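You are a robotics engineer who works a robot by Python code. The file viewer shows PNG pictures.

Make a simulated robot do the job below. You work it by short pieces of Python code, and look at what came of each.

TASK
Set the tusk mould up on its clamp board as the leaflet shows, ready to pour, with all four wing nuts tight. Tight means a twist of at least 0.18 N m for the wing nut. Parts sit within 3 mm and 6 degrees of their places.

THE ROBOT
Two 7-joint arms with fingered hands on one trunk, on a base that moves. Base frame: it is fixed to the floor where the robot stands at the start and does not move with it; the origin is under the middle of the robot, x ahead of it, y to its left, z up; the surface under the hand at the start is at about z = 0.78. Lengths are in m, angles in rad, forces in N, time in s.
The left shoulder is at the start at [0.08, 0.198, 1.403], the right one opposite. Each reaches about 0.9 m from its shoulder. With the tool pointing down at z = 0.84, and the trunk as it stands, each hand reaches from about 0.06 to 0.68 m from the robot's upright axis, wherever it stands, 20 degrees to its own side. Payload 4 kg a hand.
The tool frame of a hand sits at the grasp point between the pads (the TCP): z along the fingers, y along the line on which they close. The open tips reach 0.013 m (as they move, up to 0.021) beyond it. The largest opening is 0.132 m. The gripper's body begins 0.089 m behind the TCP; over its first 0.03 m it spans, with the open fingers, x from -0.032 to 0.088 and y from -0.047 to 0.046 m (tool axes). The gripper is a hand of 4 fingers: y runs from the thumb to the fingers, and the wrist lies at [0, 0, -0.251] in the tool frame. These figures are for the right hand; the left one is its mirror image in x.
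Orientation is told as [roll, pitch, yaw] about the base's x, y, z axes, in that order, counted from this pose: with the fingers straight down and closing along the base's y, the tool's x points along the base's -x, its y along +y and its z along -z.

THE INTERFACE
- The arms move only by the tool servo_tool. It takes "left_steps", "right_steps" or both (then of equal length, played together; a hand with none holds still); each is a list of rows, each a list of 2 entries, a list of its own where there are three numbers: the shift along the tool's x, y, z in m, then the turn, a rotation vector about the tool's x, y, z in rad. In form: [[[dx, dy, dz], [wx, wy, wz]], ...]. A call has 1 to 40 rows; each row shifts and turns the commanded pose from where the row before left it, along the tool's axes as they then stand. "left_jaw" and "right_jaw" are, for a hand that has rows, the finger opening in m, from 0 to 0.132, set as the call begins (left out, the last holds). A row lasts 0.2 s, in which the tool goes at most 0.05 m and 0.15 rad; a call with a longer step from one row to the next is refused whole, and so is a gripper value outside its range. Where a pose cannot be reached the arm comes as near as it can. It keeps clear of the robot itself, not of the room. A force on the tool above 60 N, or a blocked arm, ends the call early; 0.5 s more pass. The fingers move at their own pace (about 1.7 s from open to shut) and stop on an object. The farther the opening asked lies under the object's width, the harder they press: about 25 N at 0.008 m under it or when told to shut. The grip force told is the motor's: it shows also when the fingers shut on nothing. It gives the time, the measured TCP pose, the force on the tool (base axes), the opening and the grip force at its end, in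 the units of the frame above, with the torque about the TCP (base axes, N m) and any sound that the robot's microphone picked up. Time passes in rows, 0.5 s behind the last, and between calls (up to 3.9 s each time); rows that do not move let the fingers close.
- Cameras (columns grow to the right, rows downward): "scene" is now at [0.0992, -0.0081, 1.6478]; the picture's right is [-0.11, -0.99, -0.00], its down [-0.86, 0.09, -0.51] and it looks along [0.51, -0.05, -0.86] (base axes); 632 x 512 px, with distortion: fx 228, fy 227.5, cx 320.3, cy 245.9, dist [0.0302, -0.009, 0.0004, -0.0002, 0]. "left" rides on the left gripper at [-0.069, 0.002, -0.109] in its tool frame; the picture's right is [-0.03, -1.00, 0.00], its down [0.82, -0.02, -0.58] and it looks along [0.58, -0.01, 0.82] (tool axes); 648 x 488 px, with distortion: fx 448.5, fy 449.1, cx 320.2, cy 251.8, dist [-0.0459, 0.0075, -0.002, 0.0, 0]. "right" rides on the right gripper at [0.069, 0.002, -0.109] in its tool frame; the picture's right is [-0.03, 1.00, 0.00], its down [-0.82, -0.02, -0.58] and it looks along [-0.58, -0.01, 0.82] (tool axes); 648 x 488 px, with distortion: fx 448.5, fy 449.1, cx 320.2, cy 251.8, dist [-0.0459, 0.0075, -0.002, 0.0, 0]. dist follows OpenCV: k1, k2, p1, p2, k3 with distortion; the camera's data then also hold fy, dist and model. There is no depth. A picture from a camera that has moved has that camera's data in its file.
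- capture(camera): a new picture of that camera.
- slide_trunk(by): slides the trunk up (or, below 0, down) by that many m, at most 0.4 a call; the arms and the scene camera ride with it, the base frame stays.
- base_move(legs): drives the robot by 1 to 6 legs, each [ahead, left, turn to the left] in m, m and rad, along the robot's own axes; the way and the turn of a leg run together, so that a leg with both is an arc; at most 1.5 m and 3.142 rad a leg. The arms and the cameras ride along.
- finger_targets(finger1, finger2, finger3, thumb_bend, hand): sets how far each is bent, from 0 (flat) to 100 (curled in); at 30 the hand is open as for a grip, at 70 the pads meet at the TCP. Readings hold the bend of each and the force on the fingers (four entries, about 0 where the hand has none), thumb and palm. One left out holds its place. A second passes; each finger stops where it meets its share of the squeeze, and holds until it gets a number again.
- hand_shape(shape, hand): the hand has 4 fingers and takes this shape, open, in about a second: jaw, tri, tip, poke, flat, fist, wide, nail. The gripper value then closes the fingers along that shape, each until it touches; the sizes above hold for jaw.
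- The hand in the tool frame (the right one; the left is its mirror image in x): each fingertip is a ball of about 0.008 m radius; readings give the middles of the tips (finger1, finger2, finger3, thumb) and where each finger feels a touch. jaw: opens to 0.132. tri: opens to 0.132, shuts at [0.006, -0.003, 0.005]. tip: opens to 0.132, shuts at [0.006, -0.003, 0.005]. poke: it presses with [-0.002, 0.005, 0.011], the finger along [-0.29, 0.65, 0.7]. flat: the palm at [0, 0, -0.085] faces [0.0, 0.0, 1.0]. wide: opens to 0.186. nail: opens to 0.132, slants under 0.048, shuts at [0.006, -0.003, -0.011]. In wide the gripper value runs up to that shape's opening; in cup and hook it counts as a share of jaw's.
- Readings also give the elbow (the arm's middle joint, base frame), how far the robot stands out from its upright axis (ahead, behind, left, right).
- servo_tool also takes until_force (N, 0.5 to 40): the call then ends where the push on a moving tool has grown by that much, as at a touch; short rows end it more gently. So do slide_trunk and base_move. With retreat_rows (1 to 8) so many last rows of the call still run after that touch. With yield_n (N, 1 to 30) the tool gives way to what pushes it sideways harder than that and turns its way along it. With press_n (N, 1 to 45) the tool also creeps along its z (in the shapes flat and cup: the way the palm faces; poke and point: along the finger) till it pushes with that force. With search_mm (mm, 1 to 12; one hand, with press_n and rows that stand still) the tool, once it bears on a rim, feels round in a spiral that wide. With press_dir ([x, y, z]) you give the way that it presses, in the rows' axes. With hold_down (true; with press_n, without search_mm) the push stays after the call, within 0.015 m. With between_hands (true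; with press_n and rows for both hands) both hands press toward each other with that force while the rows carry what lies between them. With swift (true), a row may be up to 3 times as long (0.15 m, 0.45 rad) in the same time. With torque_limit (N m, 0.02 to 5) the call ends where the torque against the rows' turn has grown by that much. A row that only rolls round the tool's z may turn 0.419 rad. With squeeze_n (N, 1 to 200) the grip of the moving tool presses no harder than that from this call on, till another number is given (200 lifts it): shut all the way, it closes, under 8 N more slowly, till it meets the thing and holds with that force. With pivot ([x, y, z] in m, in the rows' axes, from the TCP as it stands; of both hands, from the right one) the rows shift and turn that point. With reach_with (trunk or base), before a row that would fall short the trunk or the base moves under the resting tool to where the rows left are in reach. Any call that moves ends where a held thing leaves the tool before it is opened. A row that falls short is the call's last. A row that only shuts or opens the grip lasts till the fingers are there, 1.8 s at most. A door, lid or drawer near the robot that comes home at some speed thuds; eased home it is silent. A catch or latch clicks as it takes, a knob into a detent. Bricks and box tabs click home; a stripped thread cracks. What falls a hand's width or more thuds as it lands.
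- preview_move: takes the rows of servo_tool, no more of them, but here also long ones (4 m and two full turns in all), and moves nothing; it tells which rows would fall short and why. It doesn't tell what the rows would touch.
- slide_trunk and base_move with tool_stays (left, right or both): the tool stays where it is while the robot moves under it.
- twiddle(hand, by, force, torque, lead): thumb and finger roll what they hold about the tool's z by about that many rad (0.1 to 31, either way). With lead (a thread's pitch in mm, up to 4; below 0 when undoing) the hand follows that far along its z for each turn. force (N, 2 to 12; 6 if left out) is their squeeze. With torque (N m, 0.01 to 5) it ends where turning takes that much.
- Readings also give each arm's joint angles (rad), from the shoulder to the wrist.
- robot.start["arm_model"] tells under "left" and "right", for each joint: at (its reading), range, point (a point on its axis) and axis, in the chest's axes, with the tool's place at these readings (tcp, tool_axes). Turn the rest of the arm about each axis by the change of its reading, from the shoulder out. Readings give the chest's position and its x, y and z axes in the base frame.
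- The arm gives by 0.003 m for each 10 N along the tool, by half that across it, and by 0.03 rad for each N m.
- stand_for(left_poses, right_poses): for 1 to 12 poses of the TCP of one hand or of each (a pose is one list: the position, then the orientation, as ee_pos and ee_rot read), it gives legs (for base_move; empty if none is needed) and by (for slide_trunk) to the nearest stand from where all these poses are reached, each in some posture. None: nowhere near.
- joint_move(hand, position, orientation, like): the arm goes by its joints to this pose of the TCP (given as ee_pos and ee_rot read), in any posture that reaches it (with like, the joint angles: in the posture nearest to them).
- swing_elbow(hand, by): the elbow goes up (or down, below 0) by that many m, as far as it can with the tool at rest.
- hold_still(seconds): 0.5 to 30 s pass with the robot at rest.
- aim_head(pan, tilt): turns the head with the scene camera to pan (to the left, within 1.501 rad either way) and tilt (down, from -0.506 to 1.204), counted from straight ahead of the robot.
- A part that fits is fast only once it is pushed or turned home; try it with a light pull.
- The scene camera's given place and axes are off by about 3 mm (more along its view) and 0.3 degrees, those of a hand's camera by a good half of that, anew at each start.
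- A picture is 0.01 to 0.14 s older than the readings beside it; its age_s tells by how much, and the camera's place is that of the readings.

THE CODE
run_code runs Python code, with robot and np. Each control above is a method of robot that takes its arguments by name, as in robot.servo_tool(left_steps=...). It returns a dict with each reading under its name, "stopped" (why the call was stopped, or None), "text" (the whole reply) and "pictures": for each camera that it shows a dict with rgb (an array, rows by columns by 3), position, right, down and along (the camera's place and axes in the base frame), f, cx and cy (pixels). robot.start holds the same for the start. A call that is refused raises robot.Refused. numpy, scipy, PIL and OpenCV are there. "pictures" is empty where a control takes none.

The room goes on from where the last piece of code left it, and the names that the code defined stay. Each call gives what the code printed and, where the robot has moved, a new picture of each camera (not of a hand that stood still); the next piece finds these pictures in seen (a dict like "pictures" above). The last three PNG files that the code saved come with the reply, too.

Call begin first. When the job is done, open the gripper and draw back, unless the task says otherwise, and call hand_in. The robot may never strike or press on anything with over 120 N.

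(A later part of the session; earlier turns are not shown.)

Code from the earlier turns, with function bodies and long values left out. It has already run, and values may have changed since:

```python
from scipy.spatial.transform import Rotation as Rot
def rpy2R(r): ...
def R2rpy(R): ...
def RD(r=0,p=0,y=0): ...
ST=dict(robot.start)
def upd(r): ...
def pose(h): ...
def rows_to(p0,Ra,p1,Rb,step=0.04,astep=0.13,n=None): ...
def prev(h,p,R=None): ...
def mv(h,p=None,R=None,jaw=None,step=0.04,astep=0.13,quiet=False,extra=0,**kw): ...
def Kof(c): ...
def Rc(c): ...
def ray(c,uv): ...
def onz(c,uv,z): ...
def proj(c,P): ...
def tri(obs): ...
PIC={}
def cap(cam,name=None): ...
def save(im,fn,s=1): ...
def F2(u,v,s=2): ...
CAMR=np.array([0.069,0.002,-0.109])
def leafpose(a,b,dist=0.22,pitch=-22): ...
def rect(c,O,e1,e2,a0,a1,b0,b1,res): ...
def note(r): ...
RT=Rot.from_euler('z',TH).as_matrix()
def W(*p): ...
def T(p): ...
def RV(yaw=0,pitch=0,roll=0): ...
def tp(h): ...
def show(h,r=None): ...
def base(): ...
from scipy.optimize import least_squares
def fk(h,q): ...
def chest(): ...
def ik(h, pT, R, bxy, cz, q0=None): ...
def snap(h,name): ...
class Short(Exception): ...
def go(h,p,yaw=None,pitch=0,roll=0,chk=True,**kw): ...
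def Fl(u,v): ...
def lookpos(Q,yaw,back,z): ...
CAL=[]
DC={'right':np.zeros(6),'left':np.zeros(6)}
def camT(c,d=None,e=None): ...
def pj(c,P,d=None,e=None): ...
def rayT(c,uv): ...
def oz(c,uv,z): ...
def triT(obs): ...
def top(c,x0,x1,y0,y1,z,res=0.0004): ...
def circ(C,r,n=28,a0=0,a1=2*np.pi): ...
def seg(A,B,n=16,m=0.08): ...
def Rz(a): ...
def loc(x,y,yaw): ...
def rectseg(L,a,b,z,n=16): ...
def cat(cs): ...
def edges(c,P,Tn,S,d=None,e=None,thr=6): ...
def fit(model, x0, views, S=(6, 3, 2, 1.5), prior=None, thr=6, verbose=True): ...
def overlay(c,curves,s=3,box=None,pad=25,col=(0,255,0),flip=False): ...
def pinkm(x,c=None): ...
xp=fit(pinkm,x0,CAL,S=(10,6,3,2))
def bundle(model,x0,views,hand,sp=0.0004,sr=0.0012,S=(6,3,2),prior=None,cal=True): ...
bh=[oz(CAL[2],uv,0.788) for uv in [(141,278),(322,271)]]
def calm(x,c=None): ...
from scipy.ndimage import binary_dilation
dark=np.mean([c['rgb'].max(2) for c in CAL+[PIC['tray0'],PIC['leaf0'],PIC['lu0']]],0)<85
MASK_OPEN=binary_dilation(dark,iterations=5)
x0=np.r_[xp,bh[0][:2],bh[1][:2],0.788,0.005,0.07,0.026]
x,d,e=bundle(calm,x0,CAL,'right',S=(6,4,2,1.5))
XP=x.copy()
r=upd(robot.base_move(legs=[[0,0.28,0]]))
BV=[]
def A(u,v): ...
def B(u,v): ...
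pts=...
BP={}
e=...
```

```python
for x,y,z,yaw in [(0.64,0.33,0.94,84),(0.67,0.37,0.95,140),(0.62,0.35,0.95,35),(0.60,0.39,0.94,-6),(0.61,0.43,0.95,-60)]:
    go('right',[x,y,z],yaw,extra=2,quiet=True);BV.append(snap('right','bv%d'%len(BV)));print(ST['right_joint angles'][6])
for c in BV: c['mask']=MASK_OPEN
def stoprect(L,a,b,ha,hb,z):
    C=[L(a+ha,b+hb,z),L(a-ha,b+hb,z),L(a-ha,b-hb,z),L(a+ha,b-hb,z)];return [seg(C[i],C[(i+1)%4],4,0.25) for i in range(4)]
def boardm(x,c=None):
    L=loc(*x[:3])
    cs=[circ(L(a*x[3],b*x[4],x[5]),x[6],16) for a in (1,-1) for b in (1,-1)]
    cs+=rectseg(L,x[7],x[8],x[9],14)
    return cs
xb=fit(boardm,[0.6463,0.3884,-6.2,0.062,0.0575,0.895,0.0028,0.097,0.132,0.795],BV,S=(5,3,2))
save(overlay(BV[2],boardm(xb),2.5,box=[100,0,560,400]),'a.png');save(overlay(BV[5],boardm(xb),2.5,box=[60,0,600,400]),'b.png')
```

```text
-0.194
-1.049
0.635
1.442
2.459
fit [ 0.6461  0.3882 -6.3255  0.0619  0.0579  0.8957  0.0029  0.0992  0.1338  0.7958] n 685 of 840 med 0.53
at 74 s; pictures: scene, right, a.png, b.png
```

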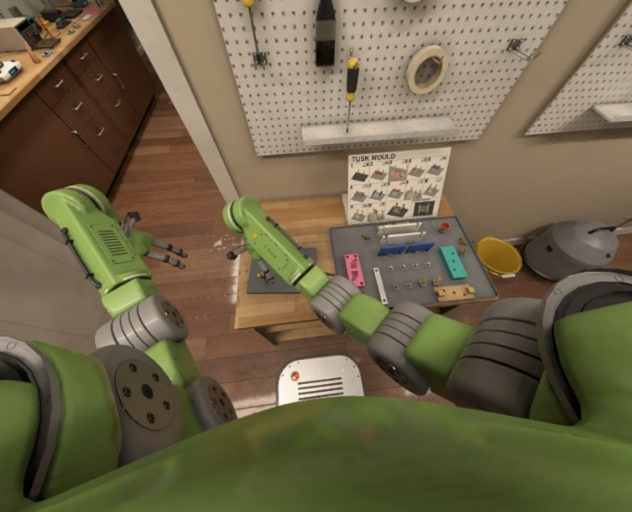

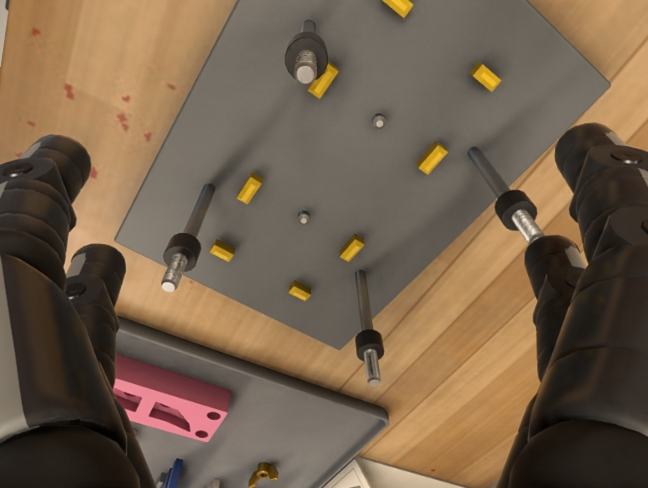

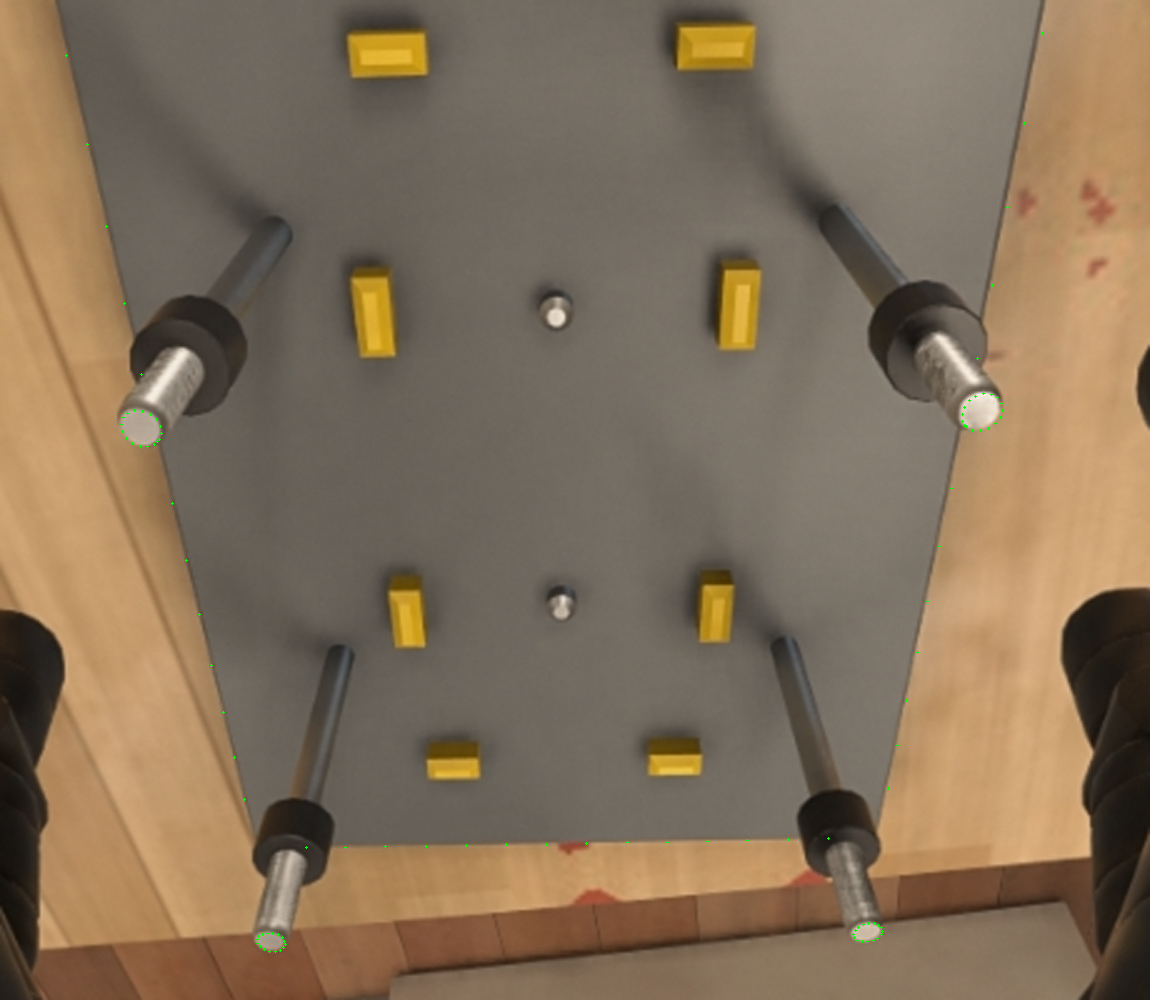

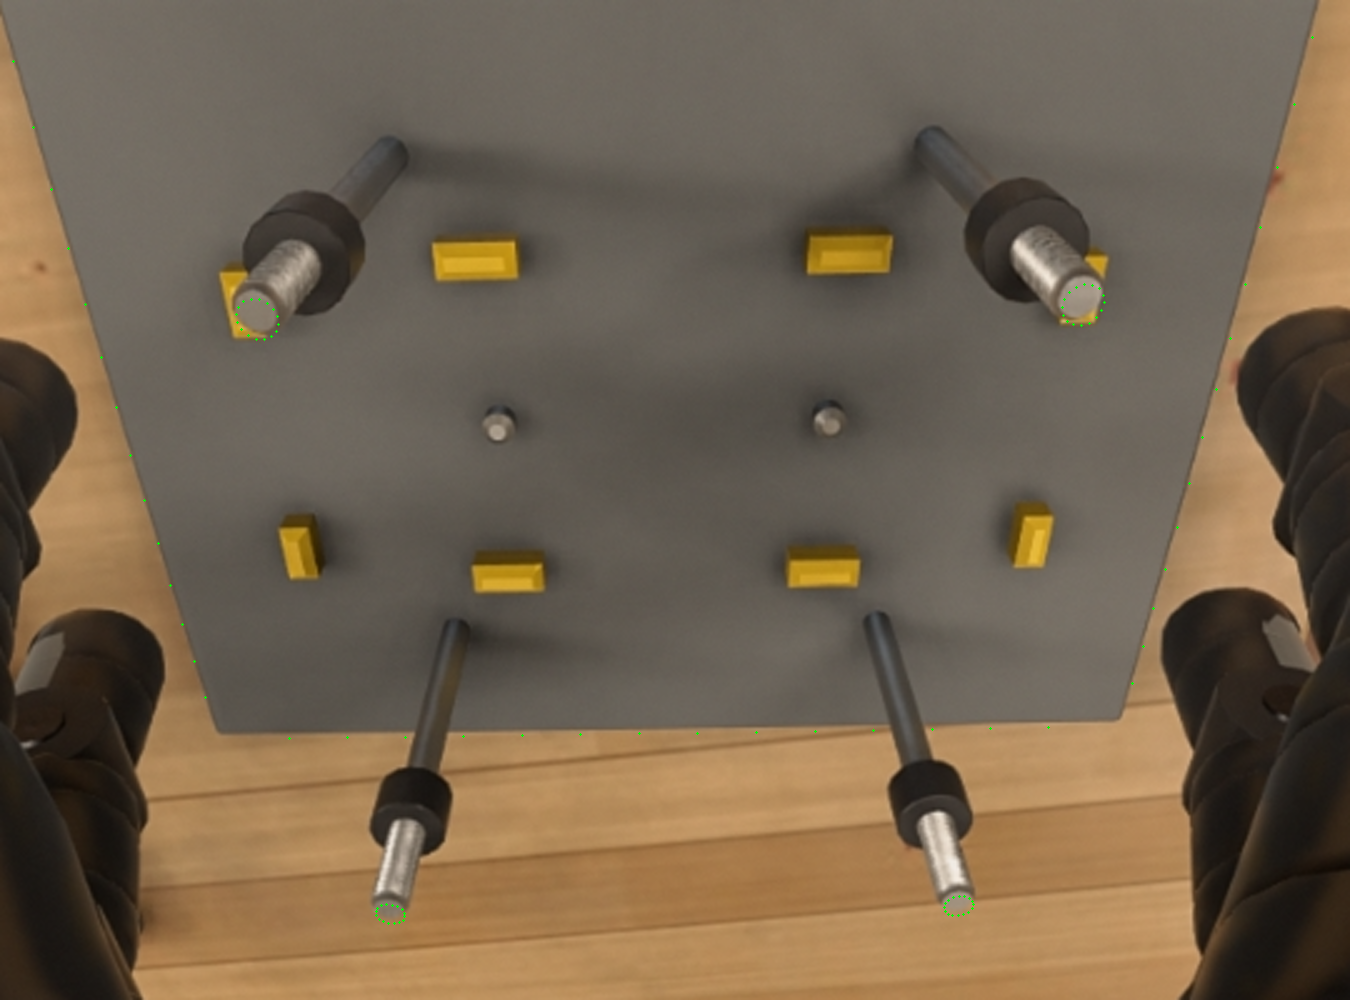

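```python
def boardm(x,c=None):
    L=loc(*x[:3])
    cs=[circ(L(a*x[3],b*x[4],x[5]),x[6],16) for a in (1,-1) for b in (1,-1)]
    cs+=rectseg(L,x[7],x[8],x[9],14)
    cs+=[circ(L(0,b*x[10],x[11]),0.0017,10) for b in (1,-1)]
    return cs
CALS=CAL+[PIC['tray3'],PIC['tray4']]
for c in CALS: c['mask']=MASK_OPEN;c['set']='p'
for c in BV: c['set']='b'
def both(x,c): return calm(x[:15]) if c['set']=='p' else boardm(x[15:])
x,d,e=bundle(both,np.r_[XP,xb,0.040,0.801],CALS+BV,'right',S=(5,3,1.5));print((e*1000).round(1).std(0))
```

```text
med 0.073 x [ 0.604   0.1049  0.3511  0.81    0.0594  0.0168  0.0063  0.4743  0.0136  0.5971  0.0135  0.7939  0.0052  0.0694  0.0278  0.6461  0.3879 -6.3479  0.0618
  0.0578  0.8964  0.0029  0.0995  0.1344  0.7955  0.0398  0.8038] 
sd [0.0002 0.0002 0.1554 0.0014 0.0002 0.0001 0.     0.0005 0.0005 0.0003 0.0003 0.0014 0.     0.0002 0.0001 0.0002 0.0002 0.1552 0.0002 0.0002 0.0013 0.
 0.0003 0.0004 0.0014 0.0001 0.0014] 
d [-0.8284  0.6786  0.0911  1.4045 -0.4591 -0.0863] sd [0.2935 0.7287 1.0836 0.4351 1.5631 2.233 ]
[0.3651 0.3266 0.5317 0.6951 0.6209 0.7709]
at 74 s; pictures: none, as the robot has not moved
```

```python
x0=x.copy();pr=np.full(len(x0),1e3)
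for i,v in {4:0.060,5:0.017,13:0.070,14:0.028,18:0.062,19:0.058,22:0.100,23:0.135,25:0.040}.items(): x0[i]=v;pr[i]=5e-5
x,d,e=bundle(both,x0,CALS+BV,'right',S=(3,1.5),prior=pr);print((e*1000).round(1).std(0),(e[:11]*1000).mean(0),(e[11:]*1000).mean(0))
DC['right']=d.copy();XP=x[:15].copy();XB=x[15:].copy()
go('right',[0.62,0.2,0.98],0,quiet=True)
ims=[]
for sh,w in (('tip',0.03),('tip',0.01),('nail',0.03),('nail',0.01),('tri',0.01),('jaw',0.01)):
    if ST['right_shape']!=sh: r=upd(robot.hand_shape(shape=sh,hand='right'));note(r)
    r=mv('right',jaw=w,quiet=True,extra=6);c=snap('right',sh+str(w));ims.append(c['rgb']);print(sh,w,ST['right_grip_width'],ST['right_bend'],ST['right_fingertips'])
save(np.vstack([np.hstack(ims[:3]),np.hstack(ims[3:])]),'a.png',0.8)
```

```text
med 0.071 x [ 0.604   0.105   0.3235  0.8085  0.0599  0.017   0.0063  0.4732  0.013   0.597   0.0128  0.7923  0.0052  0.07    0.028   0.6461  0.3879 -6.3817  0.062
  0.058   0.8961  0.003   0.1     0.135   0.7946  0.04    0.803 ] 
sd [0.0002 0.0002 0.155  0.0013 0.     0.     0.     0.0003 0.0004 0.0003 0.0002 0.0013 0.     0.     0.     0.0002 0.0002 0.1548 0.     0.     0.0013 0.
 0.     0.     0.0013 0.     0.0013] 
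d [-0.7934  0.3626 -0.6506  1.4103 -0.0481 -0.4752] sd [0.2948 0.7135 1.0365 0.4165 1.5578 2.2262]
[0.3659 0.3291 0.5691 0.6407 0.5727 0.8086] [ 0.0002  0.0002  0.     -0.079  -0.0914 -0.0032] [0.0002 0.0002 0.0001 0.6113 0.0269 0.0213]
tip 0.03 0.029 [61.0, 61.0, 61.0, 61.0] [[0.0179, 0.0232, 0.0055], [-0.0175, 0.0225, 0.0058], [-0.0179, -0.0235, 0.0051], [0.0178, -0.0224, 0.0045]]
tip 0.01 0.0108 [67.0, 67.0, 67.0, 67.0] [[0.0179, 0.0133, 0.0041], [-0.0182, 0.0138, 0.005], [-0.0184, -0.0129, 0.0052], [0.0181, -0.013, 0.0051]]
nail 0.03 0.0305 [66.0, 66.0, 66.0, 51.0] [[0.0176, 0.0228, -0.0108], [-0.0177, 0.0234, -0.011], [-0.0177, -0.0227, -0.0114], [0.0182, -0.023, -0.0102]]
nail 0.01 0.009 [72.0, 72.0, 72.0, 57.0] [[0.0176, 0.0138, -0.0113], [-0.0181, 0.0126, -0.011], [-0.0174, -0.0125, -0.0112], [0.0181, -0.0123, -0.0106]]
tri 0.01 0.0099 [67.0, 67.0, 67.0, 67.0] [[0.018, 0.0125, 0.0048], [-0.0176, 0.0123, 0.0053], [-0.018, -0.0127, 0.0048], [0.0176, -0.0128, 0.0051]]
jaw 0.01 0.0105 [67.0, 67.0, 67.0, 67.0] [[0.0175, 0.0133, 0.0041], [-0.0178, 0.0122, 0.0052], [-0.0183, -0.013, 0.0042], [0.0179, -0.0127, 0.0048]]
at 98 s; pictures: scene, right, a.png
```

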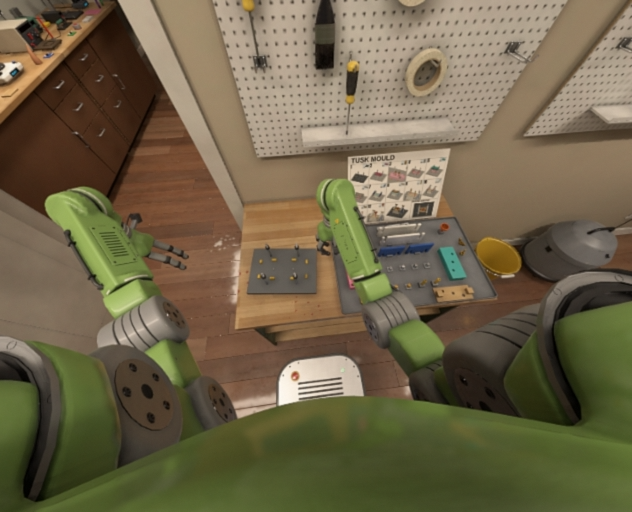

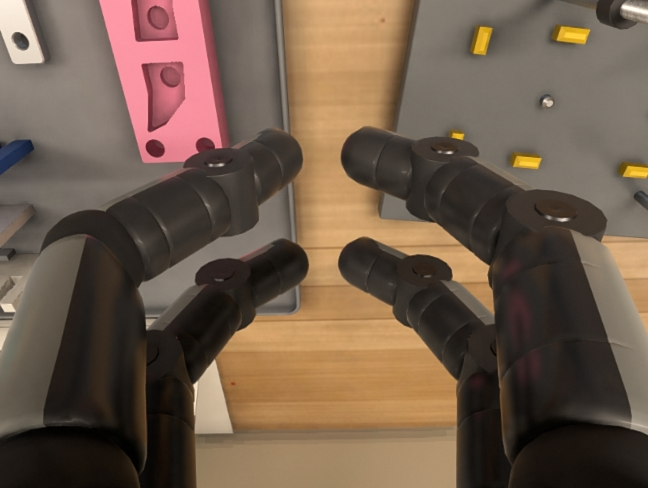

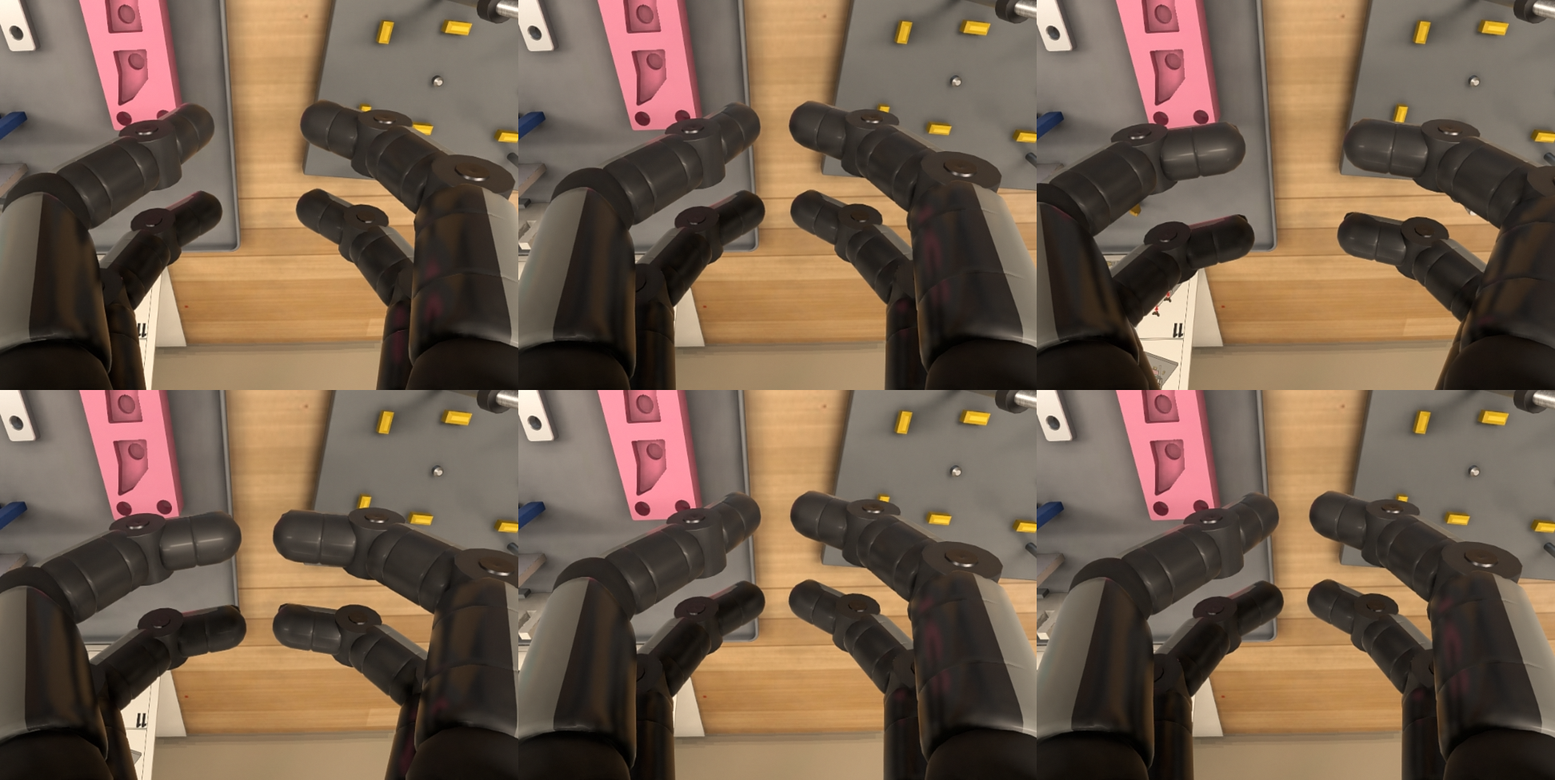

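```python
def tool_pt(c,uv,xplane):
    p,R=c['tcp'];o,d=rayT(c,uv);o=R.T@(W(o)-p);d=R.T@W(d[0]);return o+d*(xplane-o[0])/d[0]
c=PIC['jaw0.01']
for uv in [(216,158),(441,146),(555,208),(520,235),(600,235),(222,271),(424,268)]: print(uv,tool_pt(c,uv,0.027 if uv[1]<250 else -0.009))
for n,uv in [('cal8 bottom',(310,100)),('cal8 top',(310,118))]:
    o,dd=rayT(CAL[8],uv);L=loc(*XP[:3]);y=0.105-0.028;t=(y-o[1])/dd[0,1];print(n,o+dd[0]*t)
BL_=loc(*XB[:3]);BYAW=XB[2]
mv('right',jaw=0.02,quiet=True)
go('right',BL_(0,0,0.96),90+BYAW,quiet=True)
go('right',BL_(0,0,0.825),90+BYAW)
r=go('right',BL_(0,0,0.800),90+BYAW,until_force=2.0,step=0.001,chk=False);print(r['right_finger forces'],r['right_fingertips'])
r=upd(robot.hold_still(seconds=1));show('right');print(r['right_finger forces'],r['right_fingertips'])
go('right',BL_(0,0,0.83),90+BYAW)
```

```text
(216, 158) [ 0.027  -0.0247 -0.0092]
(441, 146) [ 0.027   0.0292 -0.0055]
(555, 208) [ 0.027   0.0437 -0.0362]
(520, 235) [ 0.027   0.0339 -0.045 ]
(600, 235) [ 0.027   0.0475 -0.0456]
(222, 271) [-0.009  -0.0294 -0.006 ]
(424, 268) [-0.009   0.0286 -0.0068]
cal8 bottom [0.6056 0.077  0.7847]
cal8 top [0.6052 0.077  0.8092]
r t=103.3 T [0.6473 0.3898 0.8251] rpy [-0.1  0.1 83.4] F [-0.3 -0.4 -0.5] M [-0.03 -0.01  0.04] w 0.0207 g 0.0 stop 
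r t=106.7 T [0.6471 0.3877 0.8125] rpy [-0.3 -0.1 83.4] F [1.  0.4 0.3] M [0.01 0.01 0.01] w 0.0207 g 0.1 stop stopped in row 15 (right hand): the force on the tool changed by as much as was asked; the commanded pose now lies on the row's line, as far along as the tool got
   NOTE: stopped in row 15 (right hand): the force on the tool changed by as much as was asked; the commanded pose now lies on the row's line, as far along as the tool got
[0.1, 0.2, 0.0, 0.0, 0.0, 0.0] [[0.018, 0.0179, 0.0055], [-0.0179, 0.0177, 0.0052], [-0.0179, -0.0183, 0.0052], [0.018, -0.0184, 0.0051]]
r t=107.7 T [0.6471 0.3877 0.8125] rpy [-0.3 -0.1 83.4] F [-0.1 -0.5  0.7] M [0.01 0.02 0.01] w 0.0207 g 0.1 stop 
[0.0, 0.4, 0.0, 0.0, 0.0, 0.1] [[0.018, 0.0179, 0.0055], [-0.0179, 0.0177, 0.0052], [-0.0179, -0.0183, 0.0052], [0.018, -0.0184, 0.0051]]
r t=108.3 T [0.6452 0.3881 0.828 ] rpy [ 0.1 -0.2 83.4] F [-1.1 -0.4  0.6] M [ 0.   -0.01  0.04] w 0.0207 g 0.1 stop
at 108 s; pictures: scene, right
```

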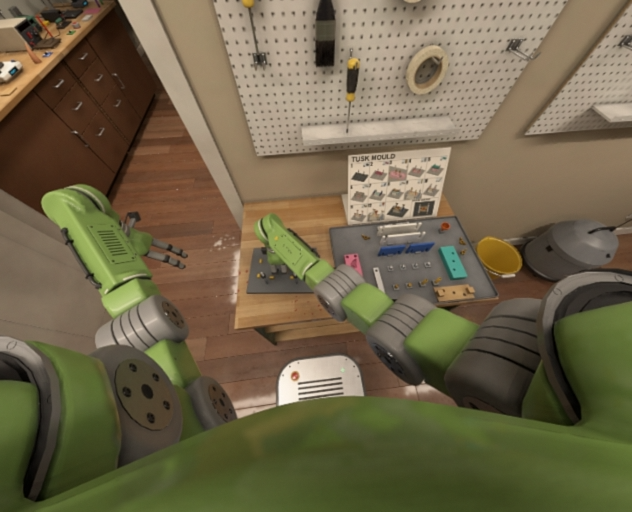

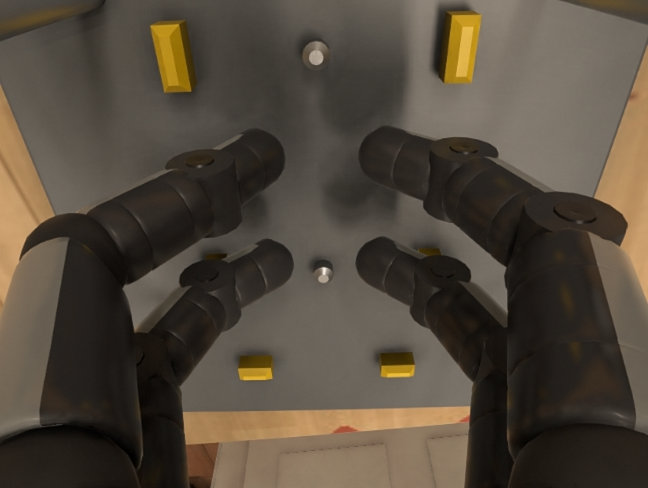

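```python
tgt=BL_(0,0,0.83)
for i in range(4):
    go('right',tgt,90+BYAW,quiet=True,extra=1);p,a=tp('right');print((p-tgt)*1000,a-[0,0,90+BYAW])
r=go('right',BL_(0,0,0.800),90+BYAW,until_force=4.0,step=0.001,chk=False);print(r['right_finger forces'],r['right_fingertips'])
r=upd(robot.hold_still(seconds=1));show('right');print(r['right_finger forces'],r['right_fingertips'])
go('right',BL_(0,0,0.83),90+BYAW)
```

```text
[0.4522 0.0161 1.4   ] [-0.1719 -0.      0.4555]
[-0.7204 -1.0907 -1.5   ] [ 0.4584  0.0573 -0.2321]
[-0.0071  0.2136  2.5   ] [-0.0573  0.1146 -0.2321]
[ 0.6764  0.7905 -0.5   ] [-0.4584  0.3438  0.3409]
r t=115.1 T [0.6468 0.3867 0.8121] rpy [ 0.1 -0.1 83.9] F [ 0.7 -0.   0.5] M [ 0.06 -0.02 -0.03] w 0.0209 g 0.1 stop stopped in row 19 (right hand): the force on the tool changed by as much as was asked; the commanded pose now lies on the row's line, as far along as the tool got
   NOTE: stopped in row 19 (right hand): the force on the tool changed by as much as was asked; the commanded pose now lies on the row's line, as far along as the tool got
[0.0, 0.6, 0.0, 0.0, 0.1, 0.0] [[0.018, 0.0179, 0.0055], [-0.0179, 0.0177, 0.0052], [-0.0179, -0.0183, 0.0052], [0.018, -0.0184, 0.0051]]
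r t=116.1 T [0.6465 0.3866 0.8121] rpy [ 0.1 -0.1 83.9] F [-0.   0.5  0.1] M [ 0.   -0.02  0.  ] w 0.0209 g 0.0 stop 
[0.1, 0.5, 0.0, 0.1, 0.0, 0.0] [[0.018, 0.0179, 0.0055], [-0.0179, 0.0177, 0.0052], [-0.0179, -0.0183, 0.0052], [0.018, -0.0184, 0.0051]]
r t=116.8 T [0.6437 0.3891 0.8324] rpy [ 0.1  0.  83.5] F [ 0.1 -0.3 -0.6] M [-0.02  0.04 -0.01] w 0.0211 g 0.1 stop
at 117 s; pictures: scene, right
```

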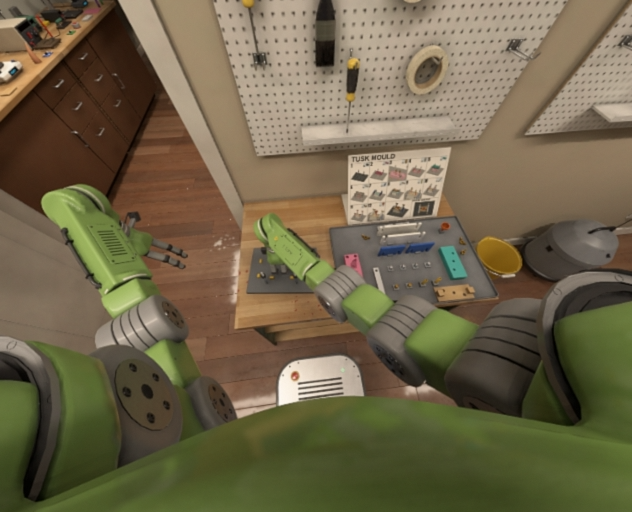

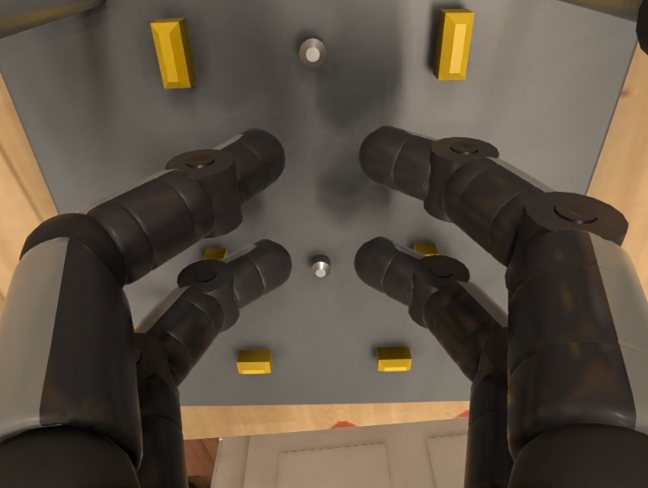

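```python
print([l for l in r['text'].split('\n') if 'right' in l and ('touch' in l or 'feel' in l)], [k for k in r if 'right' in k])
def stepT(h,d,n=1,extra=0,**kw):
    p,R=pose(h);v=list(map(float,R.T@W(d)/n))
    return upd(robot.servo_tool(**{h+'_steps':[[v,[0,0,0]]]*n+[[[0,0,0],[0,0,0]]]*extra},**kw))
def pegm(x,c=None):
    L=loc(x[0],x[1],x[2]);return [circ(L(0,b*0.04,0.803),0.0017,10) for b in (1,-1)]
def campos():
    c=snap('right','tmp');x=fit(pegm,XB[:3],[c],S=(6,3,2),verbose=False);return (x[:2]-XB[:2])*1000
p0=tp('right')[0]
for d in [(0,0,0),(0,0,0),(0.0005,0,0),(0.0005,0,0),(0.0005,0,0),(0.0005,0,0),(0,0,0),(-0.0005,0,0),(-0.0005,0,0),(-0.0005,0,0),(-0.0005,0,0),(0,0,0.0005),(0,0,0.0005),(0,0,-0.0005),(0,0,-0.0005),(0,0,-0.0005),(0,0,0)]:
    stepT('right',d,extra=1);p,a=tp('right');print(np.array(d)*1000,((p-p0)*1000).round(1),a.round(2),campos().round(2),'%.1f'%ST['time'],ST['chest position'][2])
```

```text
['right_touch: [-, [-0.016, 0.0165, 0.0139], -, -]'] ['right_ee_pos', 'right_ee_rot', 'right_ft_force', 'right_mean force', 'right_wrist_torque', 'right_grip_width', 'right_grasp_force', 'right_shape', 'right_bend', 'right_finger forces', 'right_fingertips', 'right_touch', 'right_joint angles', 'right_elbow']
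[0 0 0] [ 0.2  0.3 -0.4] [ 0.17  0.   83.5 ] [0.   0.14] 117.3 1.3979
[0 0 0] [ 0.4  0.4 -0.5] [ 0.17 -0.11 83.5 ] [-0.02 -0.32] 117.8 1.3979
[0.5 0.  0. ] [ 3.1 -0.2 -1.6] [ 0.17 -0.06 83.5 ] [ 0.02 -0.03] 118.4 1.3979
[0.5 0.  0. ] [ 3.4 -0.1 -1. ] [ 0.17 -0.11 83.5 ] [ 0.18 -1.05] 118.9 1.3979
[0.5 0.  0. ] [ 3.4 -0.2 -1.1] [ 0.17 -0.11 83.5 ] [ 0.15 -1.07] 119.4 1.3979
[0.5 0.  0. ] [ 5.   1.  -2.6] [ 0.17 -0.11 83.5 ] [-0.54 -0.84] 120.2 1.3979
[0 0 0] [ 4.9  1.  -2.7] [ 0.17 -0.11 83.5 ] [-0.54 -0.88] 120.7 1.3979
[-0.5  0.   0. ] [ 4.9  1.  -2.7] [ 0.17 -0.11 83.5 ] [-0.52 -0.85] 121.2 1.3979
[-0.5  0.   0. ] [ 4.9  1.  -2.7] [ 0.17 -0.11 83.5 ] [-0.52 -0.85] 121.7 1.3979
[-0.5  0.   0. ] [ 2.1 -0.1 -2.6] [ 0.17 -0.06 83.5 ] [-1.68 -0.4 ] 122.2 1.3979
[-0.5  0.   0. ] [ 2.   0.6 -2.4] [ 0.17 -0.06 83.5 ] [-0.85 -0.93] 122.7 1.3979
[0.  0.  0.5] [ 1.8  0.4 -1.4] [ 0.06 -0.11 83.5 ] [0.41 0.34] 123.2 1.3979
[0.  0.  0.5] [ 1.7  0.3 -1.6] [ 0.17 -0.11 83.5 ] [0.46 0.39] 123.7 1.3979
[ 0.   0.  -0.5] [ 1.9  1.3 -1.5] [ 0.17 -0.06 83.5 ] [-0.98  0.32] 124.2 1.3979
[ 0.   0.  -0.5] [ 2.2 -1.1 -2.9] [ 0.17 -0.11 83.5 ] [-0.53  0.5 ] 124.7 1.3979
[ 0.   0.  -0.5] [ 2.  -0.7 -4.1] [ 0.17 -0.11 83.5 ] [-0.38 -1.26] 125.2 1.3979
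[0 0 0] [ 2.  -0.9 -4.1] [ 0.17 -0.11 83.5 ] [-0.47 -1.27] 125.7 1.3979
at 126 s; pictures: scene, right
```

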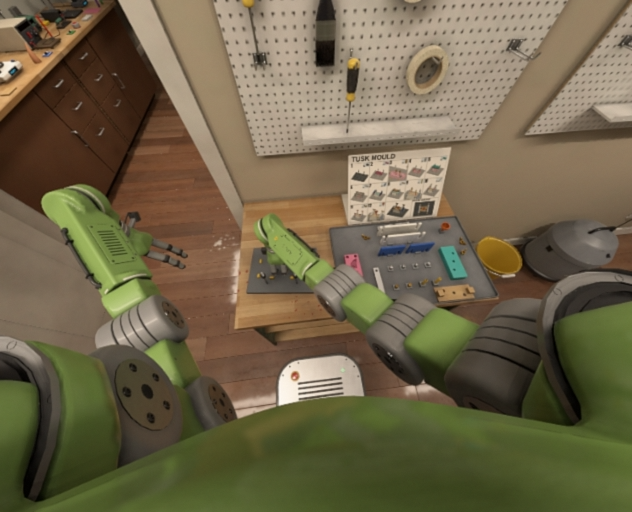

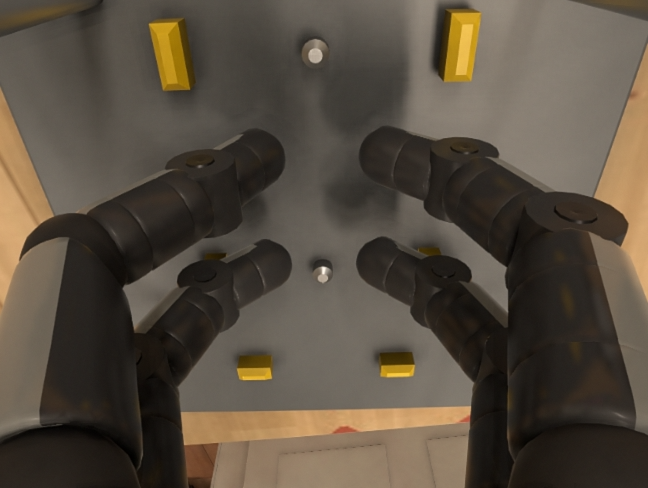

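```python
def truepos():
    c=snap('right','tmp');x=fit(pegm,XB[:3],[c],S=(6,3,2),verbose=False)
    o,M=camT(c);ptool=o-T(c['tcp'][1]@CAMR);return np.r_[ptool[:2]-(x[:2]-XB[:2]),ptool[2]]
cmd=np.zeros(3);q0=np.array(ST['right_joint angles']);t0=truepos();p0=tp('right')[0]
for d in [(0.0004,0,0)]*10+[(0,0.0004,0)]*8+[(0,0,0.0004)]*8:
    stepT('right',d,extra=3);cmd+=d;p,a=tp('right');print((cmd*1000).round(1),((p-p0)*1000).round(1),((truepos()-t0)*1000).round(1),((np.array(ST['right_joint angles'])-q0)*1000).round(0))
```

```text
[0.4 0.  0. ] [0.8 0.4 0.2] [ 1.5  0.5 -1.7] [ 2.  5. -3. -4.  0. -4.  0.]
[0.8 0.  0. ] [1.4 2.  1.5] [1.2 0.9 1.1] [ 0.  9. -3. -6.  0. -2.  0.]
[1.2 0.  0. ] [2.  1.1 1.6] [2.1 0.1 1.8] [ 2.  7.  0. -4. -2.  3. -3.]
[1.6 0.  0. ] [2.1 1.1 1.7] [2.1 0.1 1.9] [ 2.  7.  0. -4. -2.  1. -3.]
[2. 0. 0.] [2.1 1.1 1.7] [2.1 0.1 1.9] [ 2.  7.  0. -4. -2.  1. -3.]
[2.4 0.  0. ] [2.8 0.8 1.7] [ 3.4 -0.   1.2] [  3.  16.  -7. -11.   1.  -6.  -2.]
[2.8 0.  0. ] [2.8 0.8 1.6] [3.2 0.  1.1] [  3.  16.  -7. -11.   1.  -6.  -2.]
[3.2 0.  0. ] [2.8 0.1 1. ] [4.4 0.2 0.6] [  3.  21. -12. -16.   3.  -9.   0.]
[3.6 0.  0. ] [4.2 1.5 1.6] [5.6 0.5 2.4] [  3.  26. -14. -20.   3. -13.   2.]
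[4. 0. 0.] [4.2 1.5 1.6] [4.6 0.1 2.4] [  3.  26. -14. -20.   3. -13.   2.]
[4.  0.4 0. ] [3.4 2.6 2.8] [4.5 1.3 2. ] [  3.  24. -12. -18.   1.  -7.   0.]
[4.  0.8 0. ] [3.4 2.6 2.8] [4.5 1.3 2. ] [  3.  24. -12. -18.   1.  -7.   0.]
[4.  1.2 0. ] [3.  1.3 1.8] [4.6 1.2 1.2] [  2.  28. -15. -21.   5. -13.   2.]
[4.  1.6 0. ] [3.  1.3 1.8] [4.6 1.2 1.2] [  2.  28. -15. -21.   5. -13.   2.]
[4. 2. 0.] [3.4 3.6 1.1] [4.5 2.2 1.4] [  2.  33. -19. -25.   6. -16.   5.]
[4.  2.4 0. ] [4.6 2.9 0.7] [5.7 2.6 0.3] [  2.  38. -24. -30.   6. -20.   5.]
[4.  2.8 0. ] [4.6 2.9 0.6] [5.7 2.6 0.3] [  2.  40. -24. -30.   6. -20.   5.]
[4.  3.2 0. ] [6.1 4.6 1.6] [5.8 3.8 1.1] [  0.  45. -28. -35.   8. -23.   9.]
[4.  3.2 0.4] [6.1 4.8 2. ] [5.9 4.1 1.6] [  0.  45. -28. -35.   8. -23.   9.]
[4.  3.2 0.8] [6.1 4.8 2. ] [5.9 4.1 1.6] [  0.  45. -28. -35.   8. -23.   9.]
[4.  3.2 1.2] [5.8 5.4 2.9] [6.  4.1 2.8] [  0.  44. -24. -33.   6. -18.   7.]
[4.  3.2 1.6] [5.8 5.4 3. ] [6.  4.1 2.8] [  0.  44. -24. -33.   6. -18.   7.]
[4.  3.2 2. ] [5.8 5.4 2.9] [6.  4.1 2.8] [  0.  44. -24. -33.   6. -18.   7.]
[4.  3.2 2.4] [5.5 5.4 4.1] [6.  3.1 3.8] [  0.  38. -17. -28.   3. -11.   4.]
[4.  3.2 2.8] [5.5 5.7 4.6] [6.1 3.4 4.3] [  0.  38. -17. -28.   3.  -9.   2.]
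[4.  3.2 3.2] [5.3 4.7 3.9] [6.1 3.4 4.3] [  0.  38. -17. -28.   3.  -9.   2.]
at 149 s; pictures: scene, right
```

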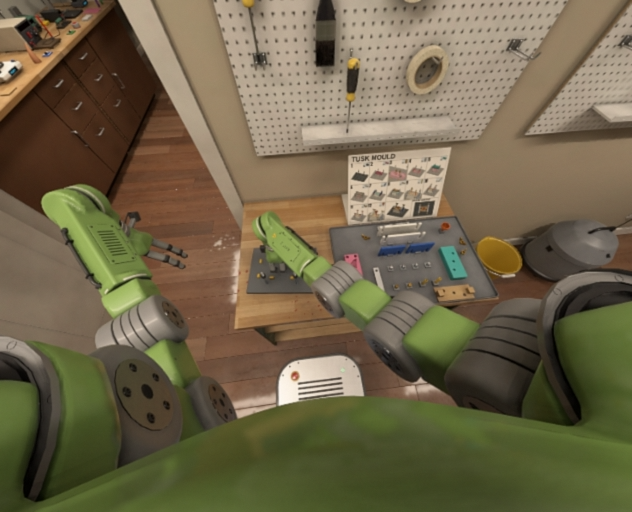

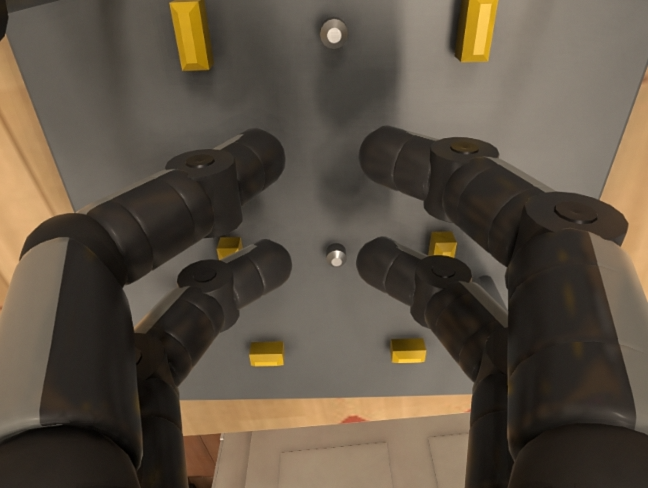

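```python
def toolT(c,v):
    # tool-frame point -> bench frame, through the picture's own (nominal) camera pose, so reading noise cancels
    Mn=np.array([[-0.03,1,0],[-0.82,-0.02,-0.58],[-0.58,-0.01,0.82]]) if False else MTOOL[c['hand']]
    M=Rc(c)@RT;Rt=M.T@Mn
    return T(c['position'])+(np.array(v)-CTOOL[c['hand']])@Rt.T
# nominal mount from the readings that came with the pictures
MTOOL={};CTOOL={}
cs=[c for c in CAL+BV]
MTOOL['right']=Rot.from_matrix([Rc(c)@c['tcp'][1] for c in cs]).mean().as_matrix()
ct=np.array([c['tcp'][1].T@(c['position']-c['tcp'][0]) for c in cs]);CTOOL['right']=np.median(ct,0);print(MTOOL['right'],CTOOL['right'],ct.std(0))
def ball(c,C,r,n=40):
    o,M=camT(c);d=C-o;D=np.linalg.norm(d);d/=D;e1=np.cross(d,M[1]);e1/=np.linalg.norm(e1);e2=np.cross(d,e1)
    a=np.linspace(0,2*np.pi,n,endpoint=False)[:,None];rr=r*np.sqrt(1-(r/D)**2)
    return C-d*r*r/D+rr*(np.cos(a)*e1+np.sin(a)*e2),-np.sin(a)*e1+np.cos(a)*e2
c=snap('right','tmp')
cs=[ball(c,toolT(c,[sx*0.018,sy*0.0183,0.005]),0.008) for sx in (1,-1) for sy in (1,-1)]
save(overlay(c,cs,5,box=[190,100,460,320]),'a.png')
```

```text
[[-0.0251  0.9997 -0.0006]
 [-0.8159 -0.0208 -0.5779]
 [-0.5777 -0.014   0.8161]] [ 0.0687  0.0021 -0.1084] [0.0008 0.0008 0.001 ]
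at 149 s; pictures: a.png
```

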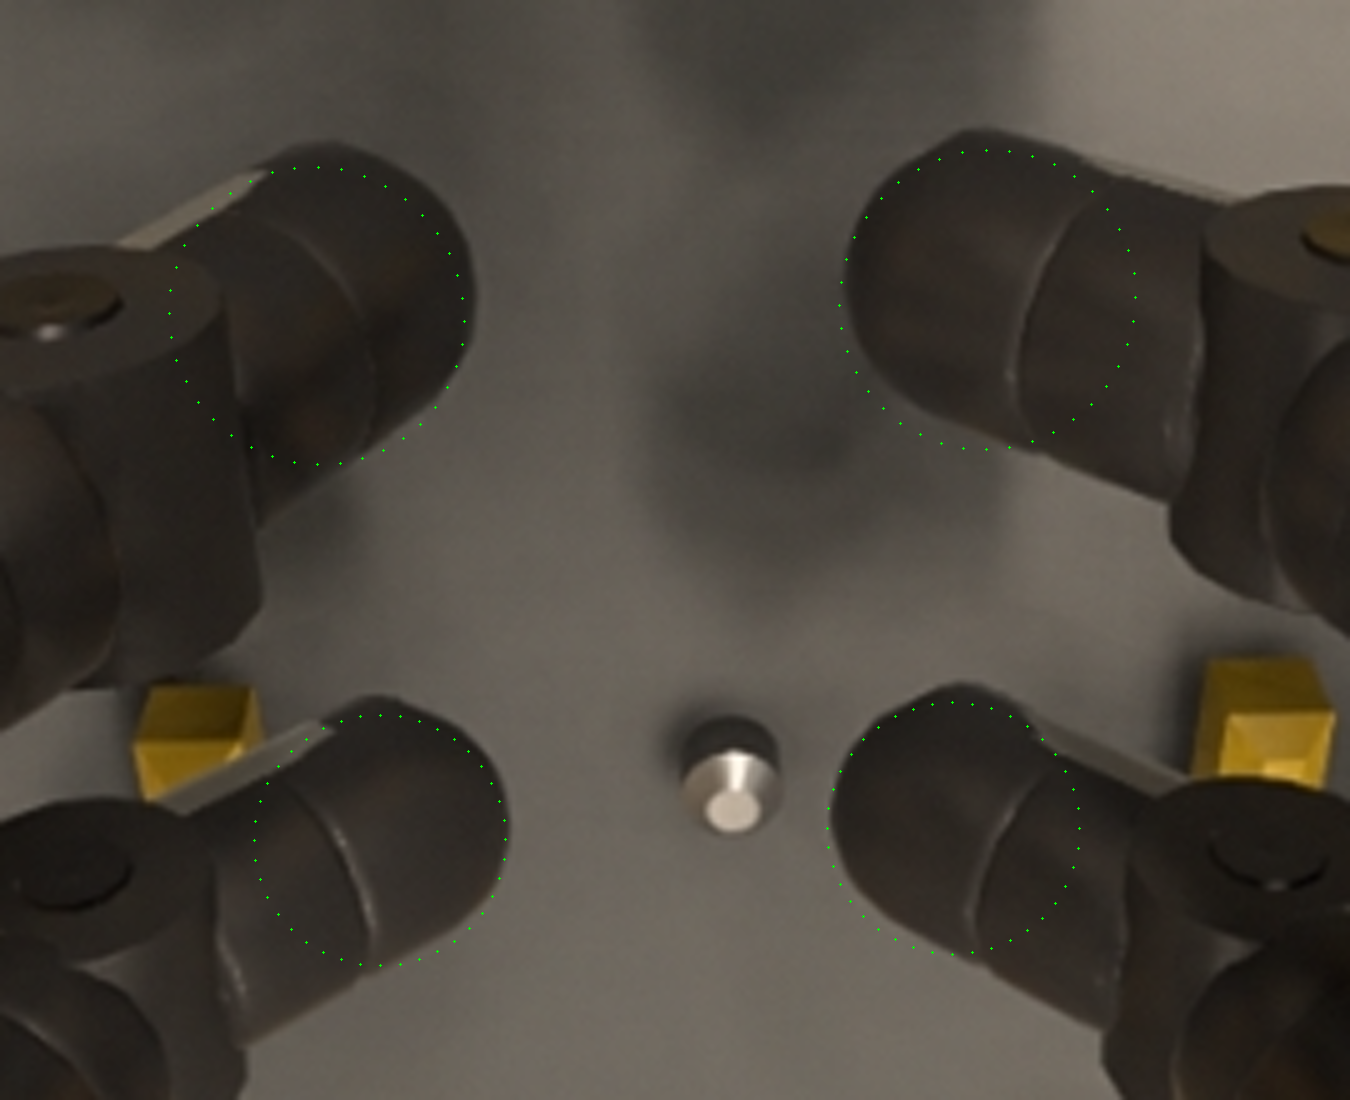

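```python
CTOOL['right']=np.array([0.069,0.002,-0.109])
def ballm(x,c):
    cs=[]
    for sx in (1,-1):
        for sy in (1,-1):
            C=toolT(c,[x[0]+sx*0.018,x[1]+sy*x[3],x[2]]);P,Tn=ball(c,C,x[4],48)
            d=pj(c,P)-pj(c,C);ang=np.degrees(np.arctan2(d[:,1],-sy*d[:,0]))
            k=(ang>-35)&(ang<85);idx=np.argsort(abs(ang-25))[:15];cs.append((P[np.sort(idx)],Tn[np.sort(idx)]))
    return cs
for nm,g in (('tmp',0.0183),('jaw0.01',0.013),('tip0.03',0.023),('tip0.01',0.013),('tri0.01',0.013)):
    c=PIC[nm];m0=ballm([0,0,0.005,g,0.008],c)
    def bm(x,c):
        cs=[]
        for sx in (1,-1):
            for sy in (1,-1):
                C=toolT(c,[x[0]+sx*0.018,x[1]+sy*x[3],x[2]]);P,Tn=ball(c,C,x[4],48)
                cs.append((P[IDX[sx,sy]],Tn[IDX[sx,sy]]))
        return cs
    IDX={}
    for sx in (1,-1):
        for sy in (1,-1):
            C=toolT(c,[sx*0.018,sy*g,0.005]);P,Tn=ball(c,C,0.008,48);d=pj(c,P)-pj(c,C);ang=np.degrees(np.arctan2(d[:,1],-sy*d[:,0]));IDX[sx,sy]=np.argsort(abs(ang-22))[:15]
    fit(bm,[0,0,0.005,g,0.008],[c],S=(5,3,2),prior=[1,1,1,1,1e-5],thr=3)
```

```text
fit [0.0017 0.0004 0.0043 0.0182 0.008 ] n 59 of 60 med 0.31
fit [0.0026 0.0003 0.003  0.013  0.008 ] n 60 of 60 med 0.50
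fit [0.0022 0.0003 0.0038 0.0227 0.008 ] n 60 of 60 med 0.30
fit [0.0015 0.0001 0.0047 0.013  0.008 ] n 60 of 60 med 0.31
fit [0.0026 0.0002 0.0029 0.0129 0.008 ] n 60 of 60 med 0.47
at 149 s; pictures: none, as the robot has not moved
```

```python
CMD={};VAR={}
def meas(h):
    p,R=pose(h);return T(p),RT.T@R
def resync(h=None):
    for k in ([h] if h else ['left','right']): CMD[k]=meas(k);VAR[k]=1.0
resync()
def filt(h):
    p,R=CMD[h];pm,Rm=meas(h)
    if np.linalg.norm(pm-p)>0.004 or Rot.from_matrix(R.T@Rm).magnitude()>0.03: resync(h);return
    v=VAR[h]+0.05;k=v/(v+1);VAR[h]=v*(1-k)
    CMD[h]=(p+k*(pm-p),R@Rot.from_rotvec(k*Rot.from_matrix(R.T@Rm).as_rotvec()).as_matrix())
SPECIAL=('press_n','yield_n','search_mm','reach_with')
def go(h,p=None,yaw=None,pitch=0,roll=0,R=None,jaw=None,step=0.04,astep=0.13,extra=0,quiet=False,chk=True,free=True,n=None,**kw):
    p0,Ra=CMD[h];p=p0 if p is None else np.array(p,float)
    Rb=R if R is not None else (Ra if yaw is None else RD(roll,pitch,yaw))
    rv=Rot.from_matrix(Ra.T@Rb).as_rotvec()
    if abs(rv[2])>0.2 and np.linalg.norm(rv[:2])<0.02 and astep==0.13 and np.linalg.norm(p-p0)<1e-4: astep=0.14
    rows=rows_to(p0,Ra,p,Rb,step,astep,n)+[[[0,0,0],[0,0,0]]]*extra
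    if jaw is not None: kw[h+'_jaw']=jaw
    bad=False
    while rows and not bad:
        r=upd(robot.servo_tool(**{h+'_steps':rows[:40]},**kw));rows=rows[40:]
        bad=bool(r['stopped']) or 'out of reach' in r['text']
    if bad or any(k in kw for k in SPECIAL): resync(h)
    else:
        CMD[h]=(p,Rb)
        if free: filt(h)
    if not quiet or (bad and chk): show(h)
    if bad and chk: raise Short(r['stopped'] or 'reach')
    return r
def rel(h,d,**kw): return go(h,CMD[h][0]+np.array(d,float),**kw)
def note(r):
    L=[l[:260] for l in r['text'].split('\n') if not any(l.startswith(k) for k in ('time','left_','right_','trunk travel','robot x','stands out','chest','head pan','right joints','left joints','stopped in row'))]
    if L: print('   NOTE:',' | '.join(L))
def show(h,r=None):
    r=r or ST;p,a=tp(h);f=r.get(h+'_mean force',r[h+'_ft_force'])
    print(h[0],'t=%.0f'%r['time'],p,a.round(1),'F',T(r[h+'_ft_force']).round(1),'M',T(r[h+'_wrist_torque']).round(2),'w',r[h+'_grip_width'],'g',r[h+'_grasp_force'],r[h+'_finger forces'][:3]+r[h+'_finger forces'][4:5],(r['stopped'] or '')[:90]);note(r)
def basemove(dx=0,dy=0,**kw):
    r=upd(robot.base_move(legs=[[dx,dy,0]],**kw));note(r);resync();print('base',base(),r['stopped'] or '');return r
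def trunk(by,**kw):
    r=upd(robot.slide_trunk(by=by,**kw));note(r);resync();print('chest z',ST['chest position'][2],r['stopped'] or '');return r
rel('right',[0,0,0.12],quiet=True)
go('right',[0.59,0.105,0.95],0.32,jaw=0.085,quiet=True)
go('right',[0.575,0.105,0.90],0.32,extra=2);c=snap('right','p1')
def pinkfull(x,c=None):
    L=loc(*x[:3]);return [circ(L(a*0.06,b*0.017,x[3]),0.0063) for a in (1,-1) for b in (1,-1)]
x=fit(pinkfull,XP[:4],[c],S=(8,4,2))
save(overlay(c,pinkfull(x),2,box=[0,0,648,488]),'a.png')
```

```text
r t=154 [0.5736 0.1054 0.8985] [-0.1  0.   0.3] F [ 0.3 -0.2 -0.7] M [0.02 0.03 0.  ] w 0.0831 g 0.1 [0.0, 0.1, 0.0, 0.1] 
fit [0.6044 0.1036 0.346  0.8073] n 112 of 112 med 0.10
at 154 s; pictures: scene, right, a.png
```

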